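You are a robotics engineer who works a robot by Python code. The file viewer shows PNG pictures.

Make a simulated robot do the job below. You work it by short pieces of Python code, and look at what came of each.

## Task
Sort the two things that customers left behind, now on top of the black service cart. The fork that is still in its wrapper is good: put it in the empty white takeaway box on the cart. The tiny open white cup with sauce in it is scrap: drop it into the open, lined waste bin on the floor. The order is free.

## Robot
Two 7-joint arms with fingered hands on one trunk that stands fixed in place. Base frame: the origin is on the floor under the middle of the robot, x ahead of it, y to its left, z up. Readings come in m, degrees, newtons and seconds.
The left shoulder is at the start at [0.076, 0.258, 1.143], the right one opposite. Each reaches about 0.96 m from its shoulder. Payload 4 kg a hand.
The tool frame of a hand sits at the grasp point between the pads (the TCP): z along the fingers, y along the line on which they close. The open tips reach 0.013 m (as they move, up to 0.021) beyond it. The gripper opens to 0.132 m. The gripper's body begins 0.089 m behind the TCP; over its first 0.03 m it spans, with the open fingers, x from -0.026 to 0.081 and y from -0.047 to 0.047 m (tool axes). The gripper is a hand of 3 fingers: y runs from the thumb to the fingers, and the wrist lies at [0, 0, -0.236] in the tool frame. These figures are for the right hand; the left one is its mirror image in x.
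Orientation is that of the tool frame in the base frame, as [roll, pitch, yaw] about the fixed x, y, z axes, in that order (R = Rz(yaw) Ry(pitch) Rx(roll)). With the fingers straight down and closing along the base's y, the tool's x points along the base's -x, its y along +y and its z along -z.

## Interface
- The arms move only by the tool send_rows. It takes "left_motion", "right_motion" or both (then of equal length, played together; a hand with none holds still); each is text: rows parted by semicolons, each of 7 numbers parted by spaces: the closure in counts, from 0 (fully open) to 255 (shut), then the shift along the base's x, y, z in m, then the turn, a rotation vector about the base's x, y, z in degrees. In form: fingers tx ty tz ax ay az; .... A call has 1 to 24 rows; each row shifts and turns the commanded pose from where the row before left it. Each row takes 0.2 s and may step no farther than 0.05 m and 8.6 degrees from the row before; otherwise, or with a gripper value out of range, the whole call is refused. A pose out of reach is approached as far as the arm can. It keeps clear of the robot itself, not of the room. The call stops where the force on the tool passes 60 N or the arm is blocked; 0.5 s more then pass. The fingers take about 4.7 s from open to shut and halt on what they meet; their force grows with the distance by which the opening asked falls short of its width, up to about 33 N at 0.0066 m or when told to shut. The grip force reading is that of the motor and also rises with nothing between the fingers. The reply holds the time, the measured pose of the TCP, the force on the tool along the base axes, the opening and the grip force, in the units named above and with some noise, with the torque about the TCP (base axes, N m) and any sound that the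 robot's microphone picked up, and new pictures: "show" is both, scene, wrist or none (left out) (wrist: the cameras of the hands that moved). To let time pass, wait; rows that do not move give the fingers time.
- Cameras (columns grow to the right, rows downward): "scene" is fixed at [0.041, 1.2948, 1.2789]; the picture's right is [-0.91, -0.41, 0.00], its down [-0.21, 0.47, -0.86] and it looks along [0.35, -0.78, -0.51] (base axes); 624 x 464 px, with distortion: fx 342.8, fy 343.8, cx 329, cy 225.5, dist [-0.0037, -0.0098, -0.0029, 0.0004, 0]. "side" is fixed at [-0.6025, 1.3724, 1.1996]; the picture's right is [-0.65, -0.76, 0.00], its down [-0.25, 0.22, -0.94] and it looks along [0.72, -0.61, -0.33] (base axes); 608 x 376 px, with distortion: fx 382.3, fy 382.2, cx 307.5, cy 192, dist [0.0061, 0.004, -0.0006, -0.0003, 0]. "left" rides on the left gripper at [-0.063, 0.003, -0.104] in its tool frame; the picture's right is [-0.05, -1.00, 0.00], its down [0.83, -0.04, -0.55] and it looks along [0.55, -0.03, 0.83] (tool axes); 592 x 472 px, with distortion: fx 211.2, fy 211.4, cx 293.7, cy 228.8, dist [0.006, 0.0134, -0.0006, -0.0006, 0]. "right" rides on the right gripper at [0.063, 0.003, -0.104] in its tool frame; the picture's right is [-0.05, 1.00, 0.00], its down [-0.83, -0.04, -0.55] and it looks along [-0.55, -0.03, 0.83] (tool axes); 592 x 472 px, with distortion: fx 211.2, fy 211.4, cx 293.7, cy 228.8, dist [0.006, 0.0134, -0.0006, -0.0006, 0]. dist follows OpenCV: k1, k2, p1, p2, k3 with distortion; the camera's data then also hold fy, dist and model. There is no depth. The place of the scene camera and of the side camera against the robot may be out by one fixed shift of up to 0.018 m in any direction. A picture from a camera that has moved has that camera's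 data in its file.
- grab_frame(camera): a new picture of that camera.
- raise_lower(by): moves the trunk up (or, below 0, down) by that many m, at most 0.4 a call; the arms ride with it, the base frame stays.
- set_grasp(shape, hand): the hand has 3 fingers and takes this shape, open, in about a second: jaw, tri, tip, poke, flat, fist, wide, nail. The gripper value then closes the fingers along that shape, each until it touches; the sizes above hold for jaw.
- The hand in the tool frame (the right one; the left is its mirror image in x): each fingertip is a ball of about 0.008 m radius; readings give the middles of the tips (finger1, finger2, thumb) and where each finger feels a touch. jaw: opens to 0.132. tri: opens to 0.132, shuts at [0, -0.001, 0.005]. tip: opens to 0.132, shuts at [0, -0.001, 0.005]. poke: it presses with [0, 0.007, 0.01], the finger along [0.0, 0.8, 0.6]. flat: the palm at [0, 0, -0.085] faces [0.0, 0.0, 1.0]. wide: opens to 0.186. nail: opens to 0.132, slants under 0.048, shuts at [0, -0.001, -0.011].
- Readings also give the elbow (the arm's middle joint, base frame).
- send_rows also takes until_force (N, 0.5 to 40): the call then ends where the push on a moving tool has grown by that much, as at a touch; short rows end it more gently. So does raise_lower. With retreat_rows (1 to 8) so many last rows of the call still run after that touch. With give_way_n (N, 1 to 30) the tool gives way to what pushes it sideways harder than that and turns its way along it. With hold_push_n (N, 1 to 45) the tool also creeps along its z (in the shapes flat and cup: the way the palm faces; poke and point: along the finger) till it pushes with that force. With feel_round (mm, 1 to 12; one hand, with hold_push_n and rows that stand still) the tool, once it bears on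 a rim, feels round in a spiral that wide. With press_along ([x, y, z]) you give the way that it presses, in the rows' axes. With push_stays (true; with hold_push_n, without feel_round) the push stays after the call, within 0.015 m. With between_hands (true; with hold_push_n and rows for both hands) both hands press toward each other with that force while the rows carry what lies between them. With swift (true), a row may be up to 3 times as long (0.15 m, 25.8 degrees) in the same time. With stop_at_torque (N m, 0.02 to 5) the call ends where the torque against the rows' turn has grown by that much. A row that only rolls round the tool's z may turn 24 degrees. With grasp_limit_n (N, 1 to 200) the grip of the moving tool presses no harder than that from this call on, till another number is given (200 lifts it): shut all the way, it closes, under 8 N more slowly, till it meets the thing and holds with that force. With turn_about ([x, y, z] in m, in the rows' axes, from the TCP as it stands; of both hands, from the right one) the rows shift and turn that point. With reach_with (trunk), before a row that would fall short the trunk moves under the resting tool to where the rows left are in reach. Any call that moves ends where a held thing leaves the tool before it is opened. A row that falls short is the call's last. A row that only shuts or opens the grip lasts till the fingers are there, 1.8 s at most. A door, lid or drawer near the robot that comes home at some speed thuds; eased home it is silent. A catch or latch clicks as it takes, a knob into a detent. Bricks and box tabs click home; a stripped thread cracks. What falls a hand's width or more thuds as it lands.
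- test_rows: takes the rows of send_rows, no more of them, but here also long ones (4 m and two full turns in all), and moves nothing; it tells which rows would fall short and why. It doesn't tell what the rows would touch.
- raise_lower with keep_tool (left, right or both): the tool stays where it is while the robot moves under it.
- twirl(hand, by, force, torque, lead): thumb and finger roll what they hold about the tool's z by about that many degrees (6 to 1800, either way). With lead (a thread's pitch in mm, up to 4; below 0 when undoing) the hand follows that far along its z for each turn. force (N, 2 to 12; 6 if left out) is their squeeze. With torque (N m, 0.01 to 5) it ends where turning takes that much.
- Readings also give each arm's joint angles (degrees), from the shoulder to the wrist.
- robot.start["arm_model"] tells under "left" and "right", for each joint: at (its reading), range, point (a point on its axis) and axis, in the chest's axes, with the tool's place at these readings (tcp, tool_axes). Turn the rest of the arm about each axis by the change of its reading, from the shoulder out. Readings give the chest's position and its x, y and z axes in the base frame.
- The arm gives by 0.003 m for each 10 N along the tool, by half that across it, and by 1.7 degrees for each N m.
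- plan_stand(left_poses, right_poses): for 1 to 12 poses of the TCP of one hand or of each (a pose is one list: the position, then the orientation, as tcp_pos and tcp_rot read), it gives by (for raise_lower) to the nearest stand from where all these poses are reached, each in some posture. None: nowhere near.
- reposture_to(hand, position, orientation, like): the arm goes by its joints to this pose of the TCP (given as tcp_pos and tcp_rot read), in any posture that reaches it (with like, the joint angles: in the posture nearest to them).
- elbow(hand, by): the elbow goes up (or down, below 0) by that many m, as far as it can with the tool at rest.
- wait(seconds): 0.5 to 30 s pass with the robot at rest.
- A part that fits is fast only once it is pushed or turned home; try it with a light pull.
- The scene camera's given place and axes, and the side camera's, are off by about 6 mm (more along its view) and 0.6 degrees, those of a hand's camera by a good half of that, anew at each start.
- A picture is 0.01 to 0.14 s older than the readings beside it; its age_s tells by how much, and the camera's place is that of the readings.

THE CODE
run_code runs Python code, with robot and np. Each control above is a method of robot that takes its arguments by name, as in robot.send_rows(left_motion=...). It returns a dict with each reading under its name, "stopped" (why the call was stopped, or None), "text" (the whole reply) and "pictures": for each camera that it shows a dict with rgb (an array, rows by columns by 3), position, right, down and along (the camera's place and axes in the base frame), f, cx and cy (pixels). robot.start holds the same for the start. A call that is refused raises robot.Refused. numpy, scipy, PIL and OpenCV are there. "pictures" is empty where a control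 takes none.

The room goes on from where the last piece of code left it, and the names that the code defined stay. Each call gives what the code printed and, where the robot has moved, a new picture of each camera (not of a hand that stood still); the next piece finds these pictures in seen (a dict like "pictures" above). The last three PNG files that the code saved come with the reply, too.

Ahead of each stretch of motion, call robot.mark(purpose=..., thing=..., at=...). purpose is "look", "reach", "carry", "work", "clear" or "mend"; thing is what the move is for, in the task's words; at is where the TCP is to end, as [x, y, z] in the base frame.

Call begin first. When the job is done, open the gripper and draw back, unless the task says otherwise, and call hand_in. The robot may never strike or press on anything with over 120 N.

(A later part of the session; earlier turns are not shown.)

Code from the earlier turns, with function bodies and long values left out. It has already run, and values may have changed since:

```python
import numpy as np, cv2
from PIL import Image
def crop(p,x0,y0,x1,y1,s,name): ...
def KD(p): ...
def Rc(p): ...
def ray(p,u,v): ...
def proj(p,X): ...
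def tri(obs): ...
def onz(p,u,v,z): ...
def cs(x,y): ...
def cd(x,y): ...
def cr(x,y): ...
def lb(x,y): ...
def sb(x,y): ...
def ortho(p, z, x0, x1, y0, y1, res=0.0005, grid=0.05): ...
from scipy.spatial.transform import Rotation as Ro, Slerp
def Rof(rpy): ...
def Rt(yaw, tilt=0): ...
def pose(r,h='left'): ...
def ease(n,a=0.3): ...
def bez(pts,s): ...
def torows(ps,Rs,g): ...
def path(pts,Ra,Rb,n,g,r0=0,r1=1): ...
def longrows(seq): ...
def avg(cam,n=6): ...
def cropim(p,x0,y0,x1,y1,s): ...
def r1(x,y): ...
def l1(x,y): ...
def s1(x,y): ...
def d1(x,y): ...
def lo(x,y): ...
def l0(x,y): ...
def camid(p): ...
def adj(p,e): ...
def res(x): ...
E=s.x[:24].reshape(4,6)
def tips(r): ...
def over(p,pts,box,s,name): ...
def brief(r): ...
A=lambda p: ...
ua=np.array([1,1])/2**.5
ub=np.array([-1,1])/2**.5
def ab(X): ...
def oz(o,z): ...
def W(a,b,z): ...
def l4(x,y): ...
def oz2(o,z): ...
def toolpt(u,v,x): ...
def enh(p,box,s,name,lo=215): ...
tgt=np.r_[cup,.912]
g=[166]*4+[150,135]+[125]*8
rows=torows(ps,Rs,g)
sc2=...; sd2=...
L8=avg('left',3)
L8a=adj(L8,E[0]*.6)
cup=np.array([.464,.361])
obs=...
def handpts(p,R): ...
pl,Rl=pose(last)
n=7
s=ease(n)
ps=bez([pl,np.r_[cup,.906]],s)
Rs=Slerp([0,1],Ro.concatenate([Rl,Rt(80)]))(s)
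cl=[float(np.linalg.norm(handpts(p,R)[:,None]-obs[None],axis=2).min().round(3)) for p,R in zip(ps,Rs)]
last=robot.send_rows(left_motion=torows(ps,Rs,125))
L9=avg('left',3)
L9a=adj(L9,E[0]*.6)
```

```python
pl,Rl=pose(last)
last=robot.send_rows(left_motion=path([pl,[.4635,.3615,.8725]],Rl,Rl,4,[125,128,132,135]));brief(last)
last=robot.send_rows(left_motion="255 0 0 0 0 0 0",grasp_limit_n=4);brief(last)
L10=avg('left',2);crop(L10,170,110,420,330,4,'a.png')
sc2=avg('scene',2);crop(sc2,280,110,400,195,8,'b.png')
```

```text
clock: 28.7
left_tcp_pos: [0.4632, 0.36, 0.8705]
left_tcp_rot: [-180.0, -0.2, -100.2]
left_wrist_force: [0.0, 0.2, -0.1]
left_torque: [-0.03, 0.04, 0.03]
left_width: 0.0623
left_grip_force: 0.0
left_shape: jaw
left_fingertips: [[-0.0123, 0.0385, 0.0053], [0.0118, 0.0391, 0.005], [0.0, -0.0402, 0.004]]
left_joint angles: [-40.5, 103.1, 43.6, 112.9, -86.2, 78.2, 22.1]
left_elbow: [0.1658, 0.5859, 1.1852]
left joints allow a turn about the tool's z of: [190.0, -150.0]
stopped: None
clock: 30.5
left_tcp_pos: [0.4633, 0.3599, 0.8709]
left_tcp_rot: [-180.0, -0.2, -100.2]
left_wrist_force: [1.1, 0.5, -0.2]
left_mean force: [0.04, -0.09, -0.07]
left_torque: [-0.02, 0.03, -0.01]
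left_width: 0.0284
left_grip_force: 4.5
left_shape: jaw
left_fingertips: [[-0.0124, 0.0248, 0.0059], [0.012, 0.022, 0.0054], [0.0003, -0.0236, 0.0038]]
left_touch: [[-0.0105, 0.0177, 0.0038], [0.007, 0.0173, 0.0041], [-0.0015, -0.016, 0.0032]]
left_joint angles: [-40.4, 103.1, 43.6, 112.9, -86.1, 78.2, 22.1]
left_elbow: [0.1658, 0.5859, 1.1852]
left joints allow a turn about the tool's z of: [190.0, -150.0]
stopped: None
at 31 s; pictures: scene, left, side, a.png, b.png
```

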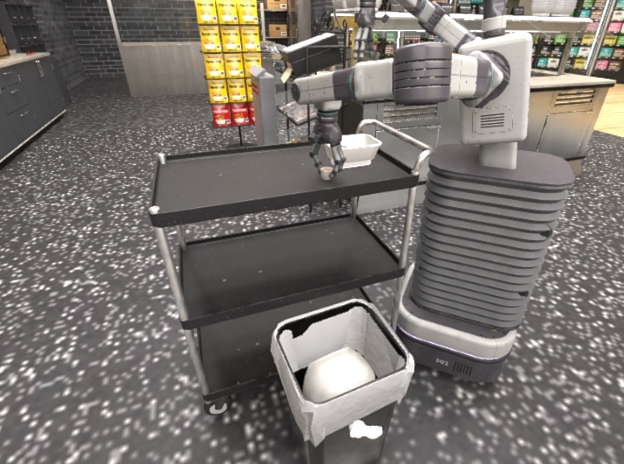

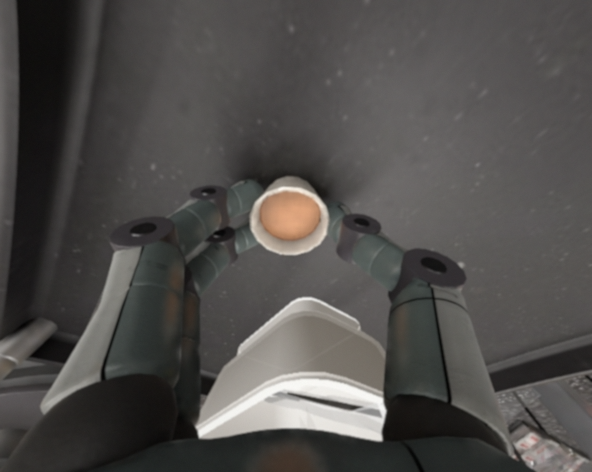

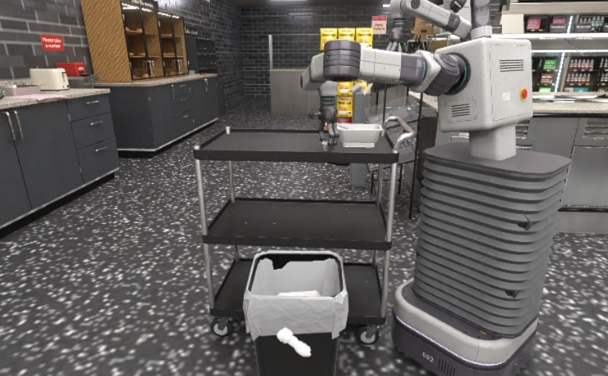

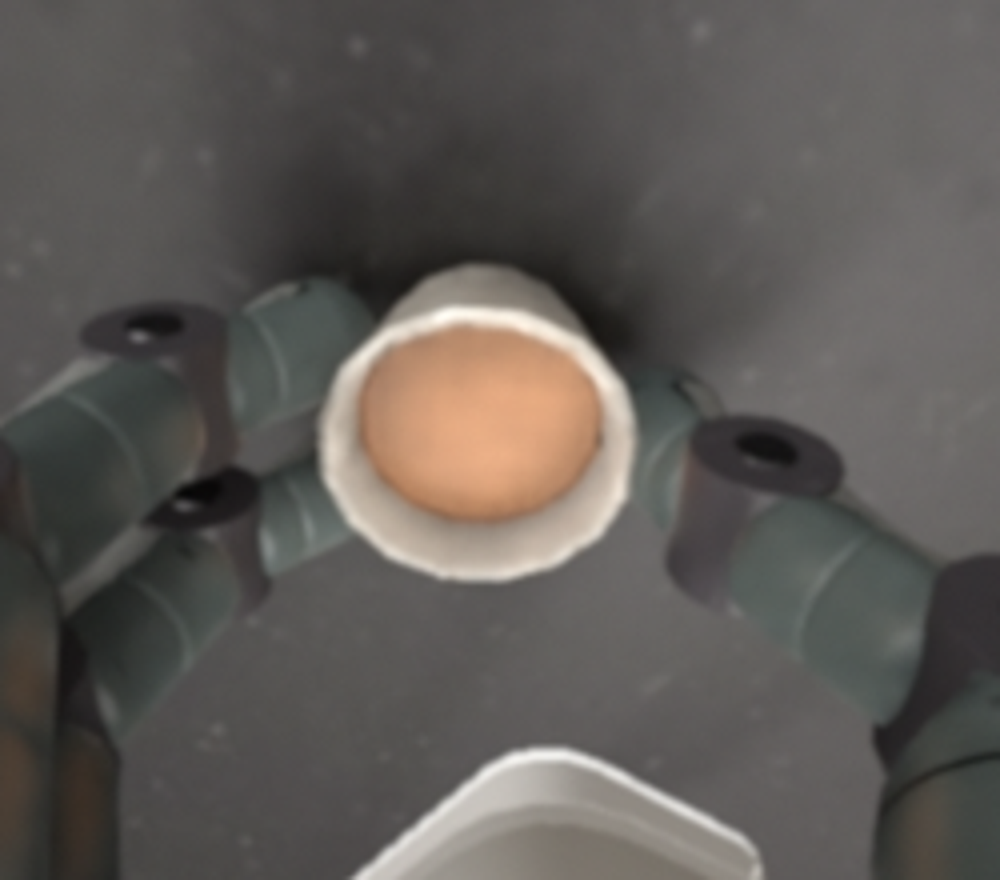

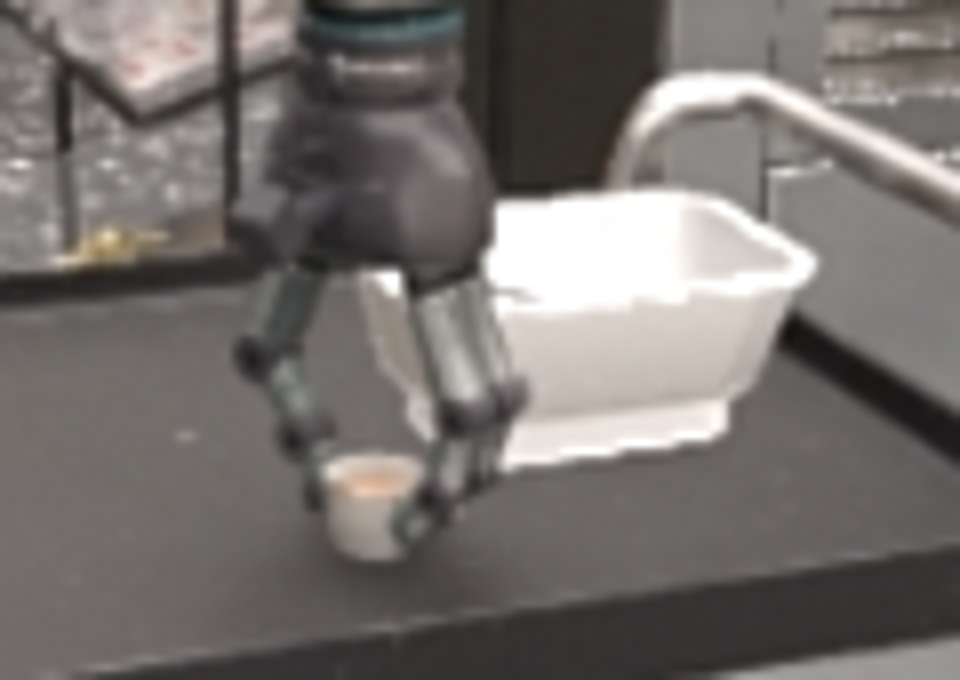

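```python
pl,Rl=pose(last)
binc=np.array([.287,.667])
n=24;s=ease(n,.35)
ps=bez([pl,pl+[0,0,.15],np.r_[binc+[.03,-.05],1.03],np.r_[binc,.92],np.r_[binc,.62]],s)
Rs=Slerp([0,1],Ro.concatenate([Rl,Rt(80)]))(s)
for p in ps: print(ab(p),p[2].round(3))
rows=torows(ps,Rs,255);t=robot.test_rows(left_motion=rows)['text'];print(t)
ok=all(p[2]>.925 for p in ps if .15<ab(p)[1]<.28)
if ok and t.startswith('every'):
    robot.mark(purpose='carry',thing='tiny white cup with sauce',at=[.287,.667,.42])
    last=robot.send_rows(left_motion=rows);brief(last)
    L11=avg('left',2);L11a=adj(L11,E[0]*.6)
    Image.fromarray(ortho(L11a,0.48,0.04,0.54,0.42,0.92,0.0006,0.05)).save('a.png')
```

```text
[0.1211 0.0994] 0.871
[0.1211 0.0997] 0.879
[0.1216 0.1014] 0.891
[0.123  0.1063] 0.907
[0.1257 0.1164] 0.925
[0.1304 0.1334] 0.944
[0.137  0.1577] 0.96
[0.1455 0.1888] 0.973
[0.1552 0.2244] 0.979
[0.165  0.2605] 0.979
[0.1746 0.2959] 0.971
[0.1836 0.3291] 0.957
[0.1916 0.3586] 0.935
[0.1982 0.3831] 0.908
[0.2032 0.4021] 0.876
[0.207  0.4161] 0.841
[0.2096 0.426 ] 0.805
[0.2113 0.4327] 0.768
[0.2124 0.4368] 0.734
[0.213 0.439] 0.704
[0.2133 0.4403] 0.678
[0.2135 0.4409] 0.657
[0.2135 0.4411] 0.64
[0.2135 0.4412] 0.628
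[0.2135 0.4412] 0.62
every row is in reach
left fingertips at the last pose, as now bent (base frame): [[0.266, 0.684, 0.614], [0.264, 0.66, 0.615], [0.311, 0.664, 0.616]]
clock: 35.7
left_tcp_pos: [0.2884, 0.6686, 0.6202]
left_tcp_rot: [179.9, 0.1, -99.7]
left_wrist_force: [-0.6, 0.8, 0.2]
left_torque: [0.0, 0.0, 0.0]
left_width: 0.0283
left_grip_force: 3.8
left_shape: jaw
left_fingertips: [[-0.0124, 0.0248, 0.0059], [0.012, 0.022, 0.0054], [0.0003, -0.0236, 0.0038]]
left_touch: [[-0.0102, 0.0181, 0.0038], [0.0077, 0.0165, 0.0035], [-0.0021, -0.0153, 0.0033]]
left_joint angles: [-34.1, 52.8, 34.9, 83.6, -114.2, 71.4, -36.8]
left_elbow: [-0.0404, 0.5418, 0.9898]
left joints allow a turn about the tool's z of: [140.0, -240.0]
stopped: None
at 36 s; pictures: scene, left, side, a.png
```

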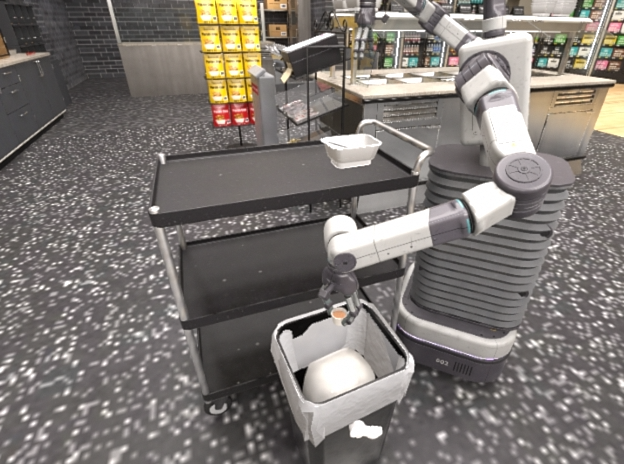

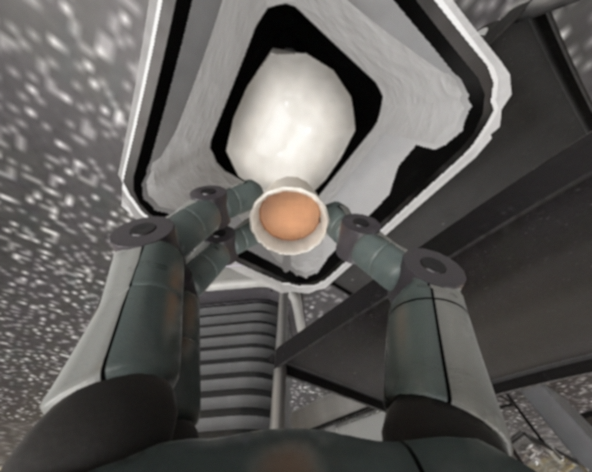

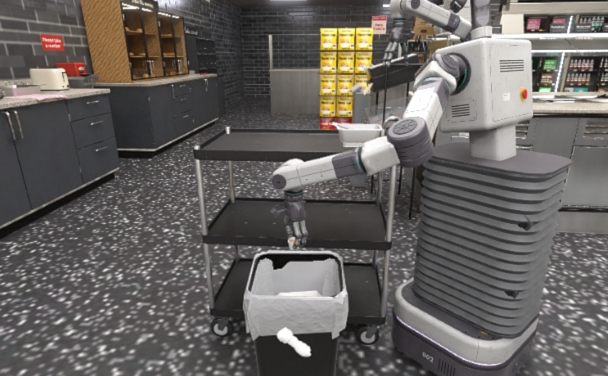

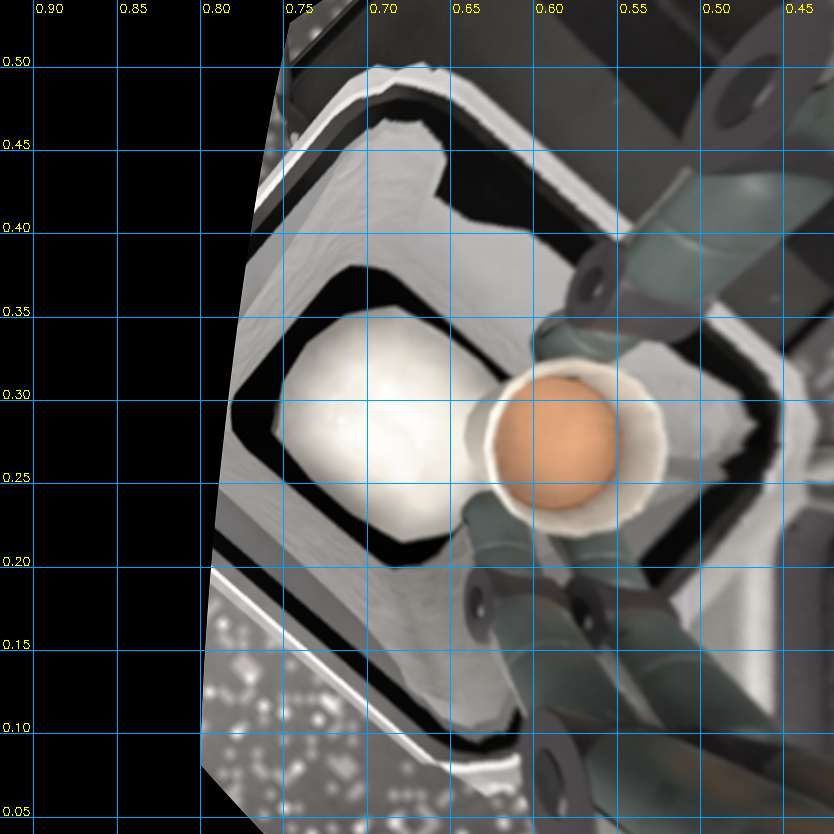

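```python
sd2=avg('side',3);crop(sd2,235,225,365,345,7,'a.png')
o,d=ray(sd2,298,290)
for t in (1.3,1.35,1.4,1.45,1.5,1.55): print((o+d*t).round(3))
print(tri([(L11a,292,120),sb(440,490)]))
pl,Rl=pose(last)
print(robot.test_rows(left_motion=path([pl,np.r_[binc,.40]],Rl,Rl,9,255))['text'])
```

```text
[0.238 0.693 0.477]
[0.27  0.667 0.449]
[0.302 0.641 0.421]
[0.335 0.615 0.393]
[0.367 0.588 0.365]
[0.399 0.562 0.338]
(array([0.2873, 0.6836, 0.346 ]), [0.002, 0.002])
every row is in reach
left fingertips at the last pose, as now bent (base frame): [[0.265, 0.682, 0.394], [0.263, 0.658, 0.395], [0.309, 0.663, 0.396]]
at 36 s; pictures: scene, side, a.png
```

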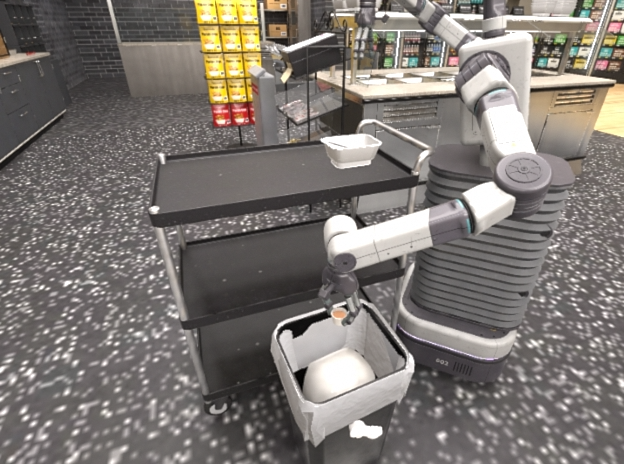

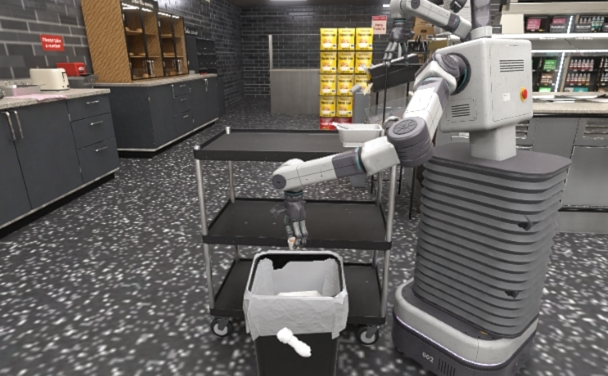

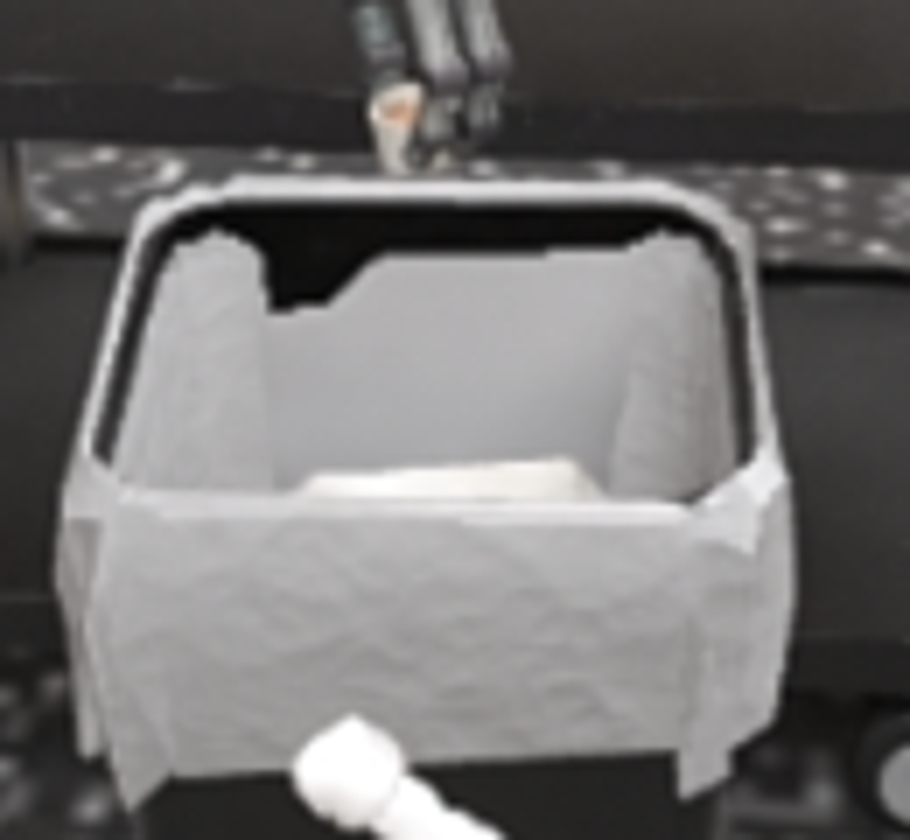

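```python
pl,Rl=pose(last)
robot.mark(purpose='carry',thing='tiny white cup with sauce',at=[.287,.667,.43])
last=robot.send_rows(left_motion=path([pl,np.r_[binc,.43]],Rl,Rl,9,255));brief(last)
```

```text
clock: 38.6
left_tcp_pos: [0.2864, 0.6661, 0.4283]
left_tcp_rot: [-180.0, 0.1, -99.7]
left_wrist_force: [0.3, 0.2, -0.2]
left_torque: [0.01, 0.01, -0.03]
left_width: 0.0283
left_grip_force: 3.7
left_shape: jaw
left_fingertips: [[-0.0124, 0.0248, 0.0059], [0.012, 0.022, 0.0054], [0.0003, -0.0236, 0.0038]]
left_touch: [[-0.0102, 0.018, 0.0041], [0.0079, 0.0171, 0.0038], [-0.0013, -0.0161, 0.0029]]
left_joint angles: [-3.8, 43.4, 9.6, 47.9, -120.9, 54.2, -52.4]
left_elbow: [0.0426, 0.4946, 0.897]
left joints allow a turn about the tool's z of: [120.0, -240.0]
stopped: None
at 39 s; pictures: scene, left, side
```

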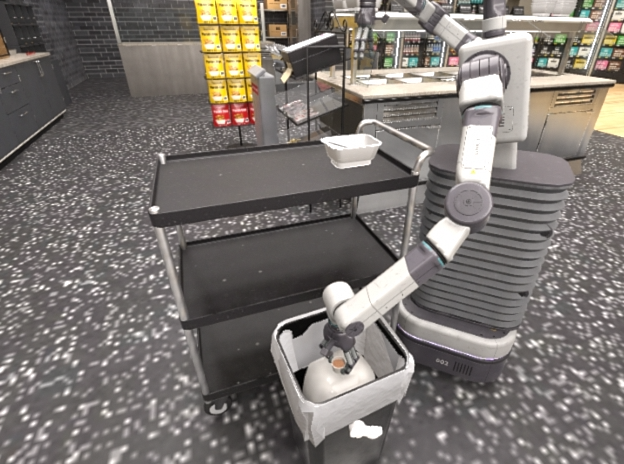

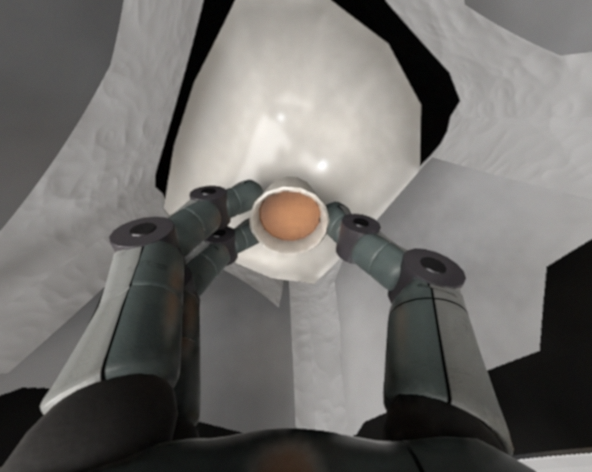

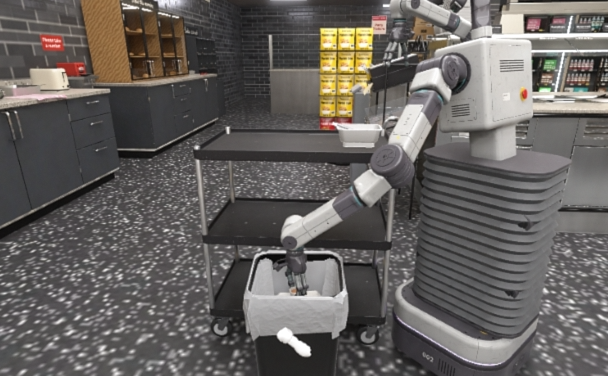

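```python
robot.mark(purpose='clear',thing='tiny white cup with sauce',at=[.287,.667,.70])
last=robot.send_rows(left_motion="125 0 0 0 0 0 0");brief(last)
L12=avg('left',2)
```

```text
clock: 40.0
left_tcp_pos: [0.2864, 0.6661, 0.4283]
left_tcp_rot: [-180.0, 0.1, -99.7]
left_wrist_force: [0.5, 0.8, -0.1]
left_mean force: [0.04, -0.02, -0.39]
left_torque: [-0.03, 0.01, 0.0]
left_width: 0.0671
left_grip_force: 0.0
left_shape: jaw
left_fingertips: [[-0.0118, 0.0421, 0.006], [0.012, 0.0403, 0.0058], [-0.0001, -0.0435, 0.0046]]
left_joint angles: [-3.8, 43.4, 9.6, 48.0, -120.9, 54.2, -52.3]
left_elbow: [0.0426, 0.4946, 0.897]
left joints allow a turn about the tool's z of: [120.0, -240.0]
stopped: None
at 40 s; pictures: scene, left, side
```

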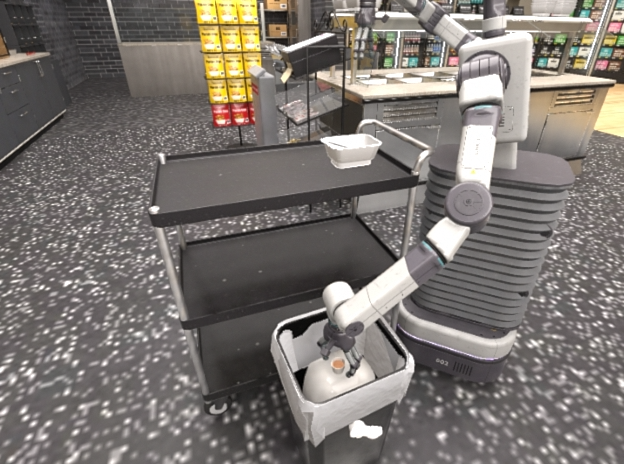

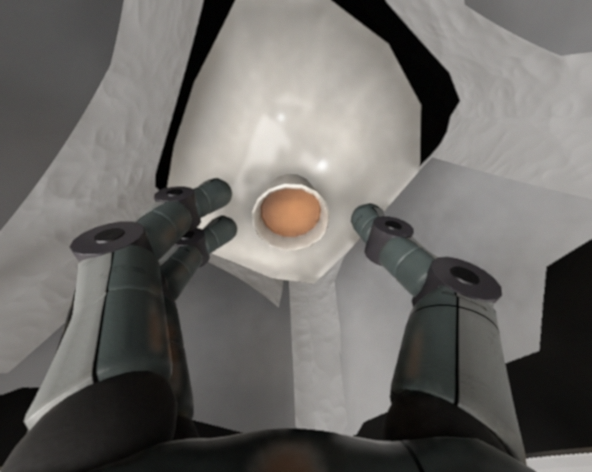

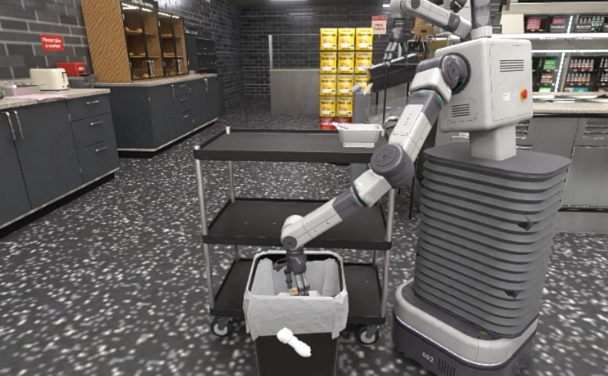

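```python
pl,Rl=pose(last)
last=robot.send_rows(left_motion=path([pl,np.r_[binc,.70]],Rl,Rl,12,0),grasp_limit_n=200);brief(last)
L13=avg('left',2);sc3=avg('scene',3);sd3=avg('side',3);R3=avg('right',2)
crop(sc3,250,280,440,464,5,'a.png');crop(sd3,300,100,420,170,8,'b.png');crop(R3,432,0,592,160,6,'c.png')
```

```text
clock: 42.9
left_tcp_pos: [0.2861, 0.6683, 0.7023]
left_tcp_rot: [-180.0, 0.1, -99.7]
left_wrist_force: [0.0, -0.1, 0.5]
left_torque: [0.02, 0.0, -0.01]
left_width: 0.1314
left_grip_force: 0.0
left_shape: jaw
left_fingertips: [[-0.0123, 0.0743, 0.0052], [0.012, 0.0746, 0.005], [0.0, -0.0744, 0.0037]]
left_joint angles: [-42.9, 53.2, 48.7, 92.3, -111.2, 79.7, -34.8]
left_elbow: [-0.06, 0.5431, 1.0171]
left joints allow a turn about the tool's z of: [140.0, -240.0]
stopped: None
at 43 s; pictures: scene, left, side, a.png, b.png, c.png
```

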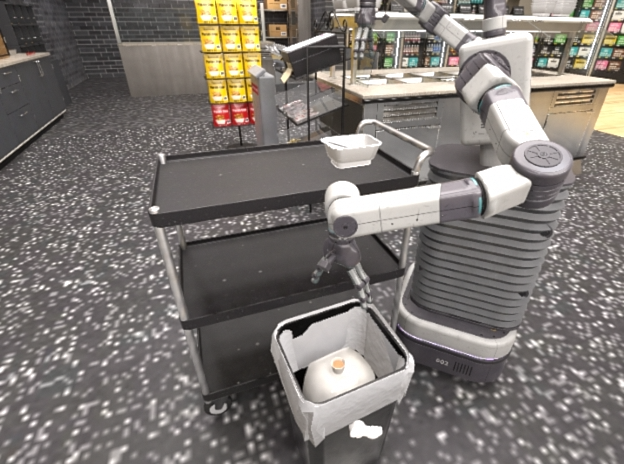

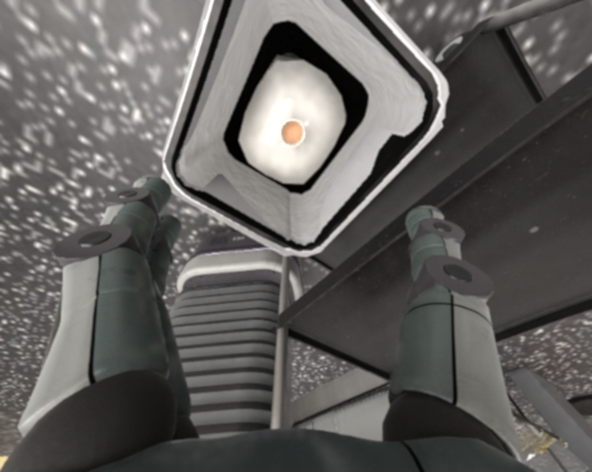

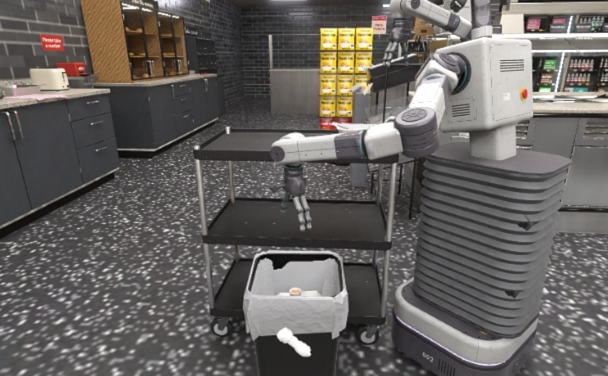

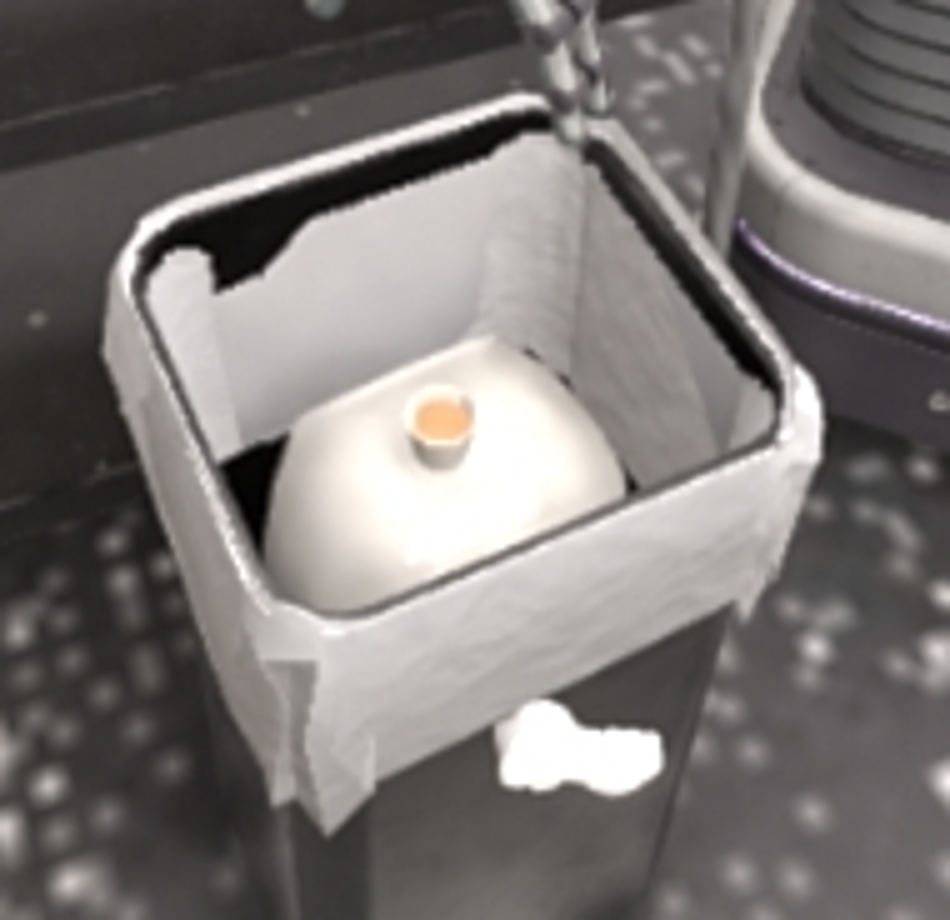

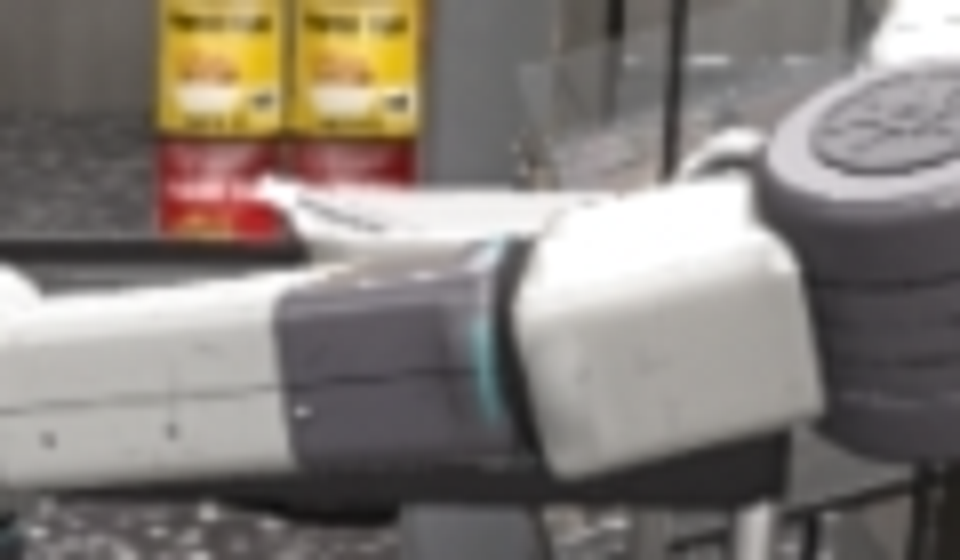

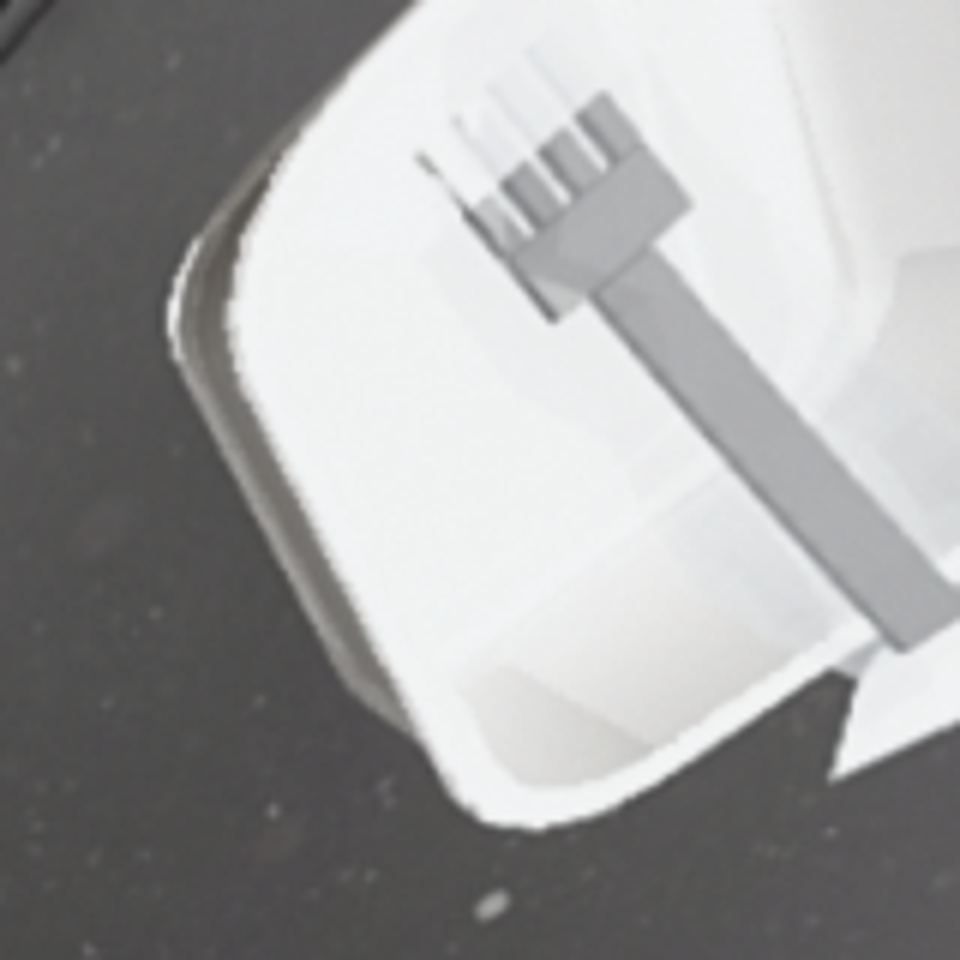

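Request:
hand_in()

```text
Handed in.
```

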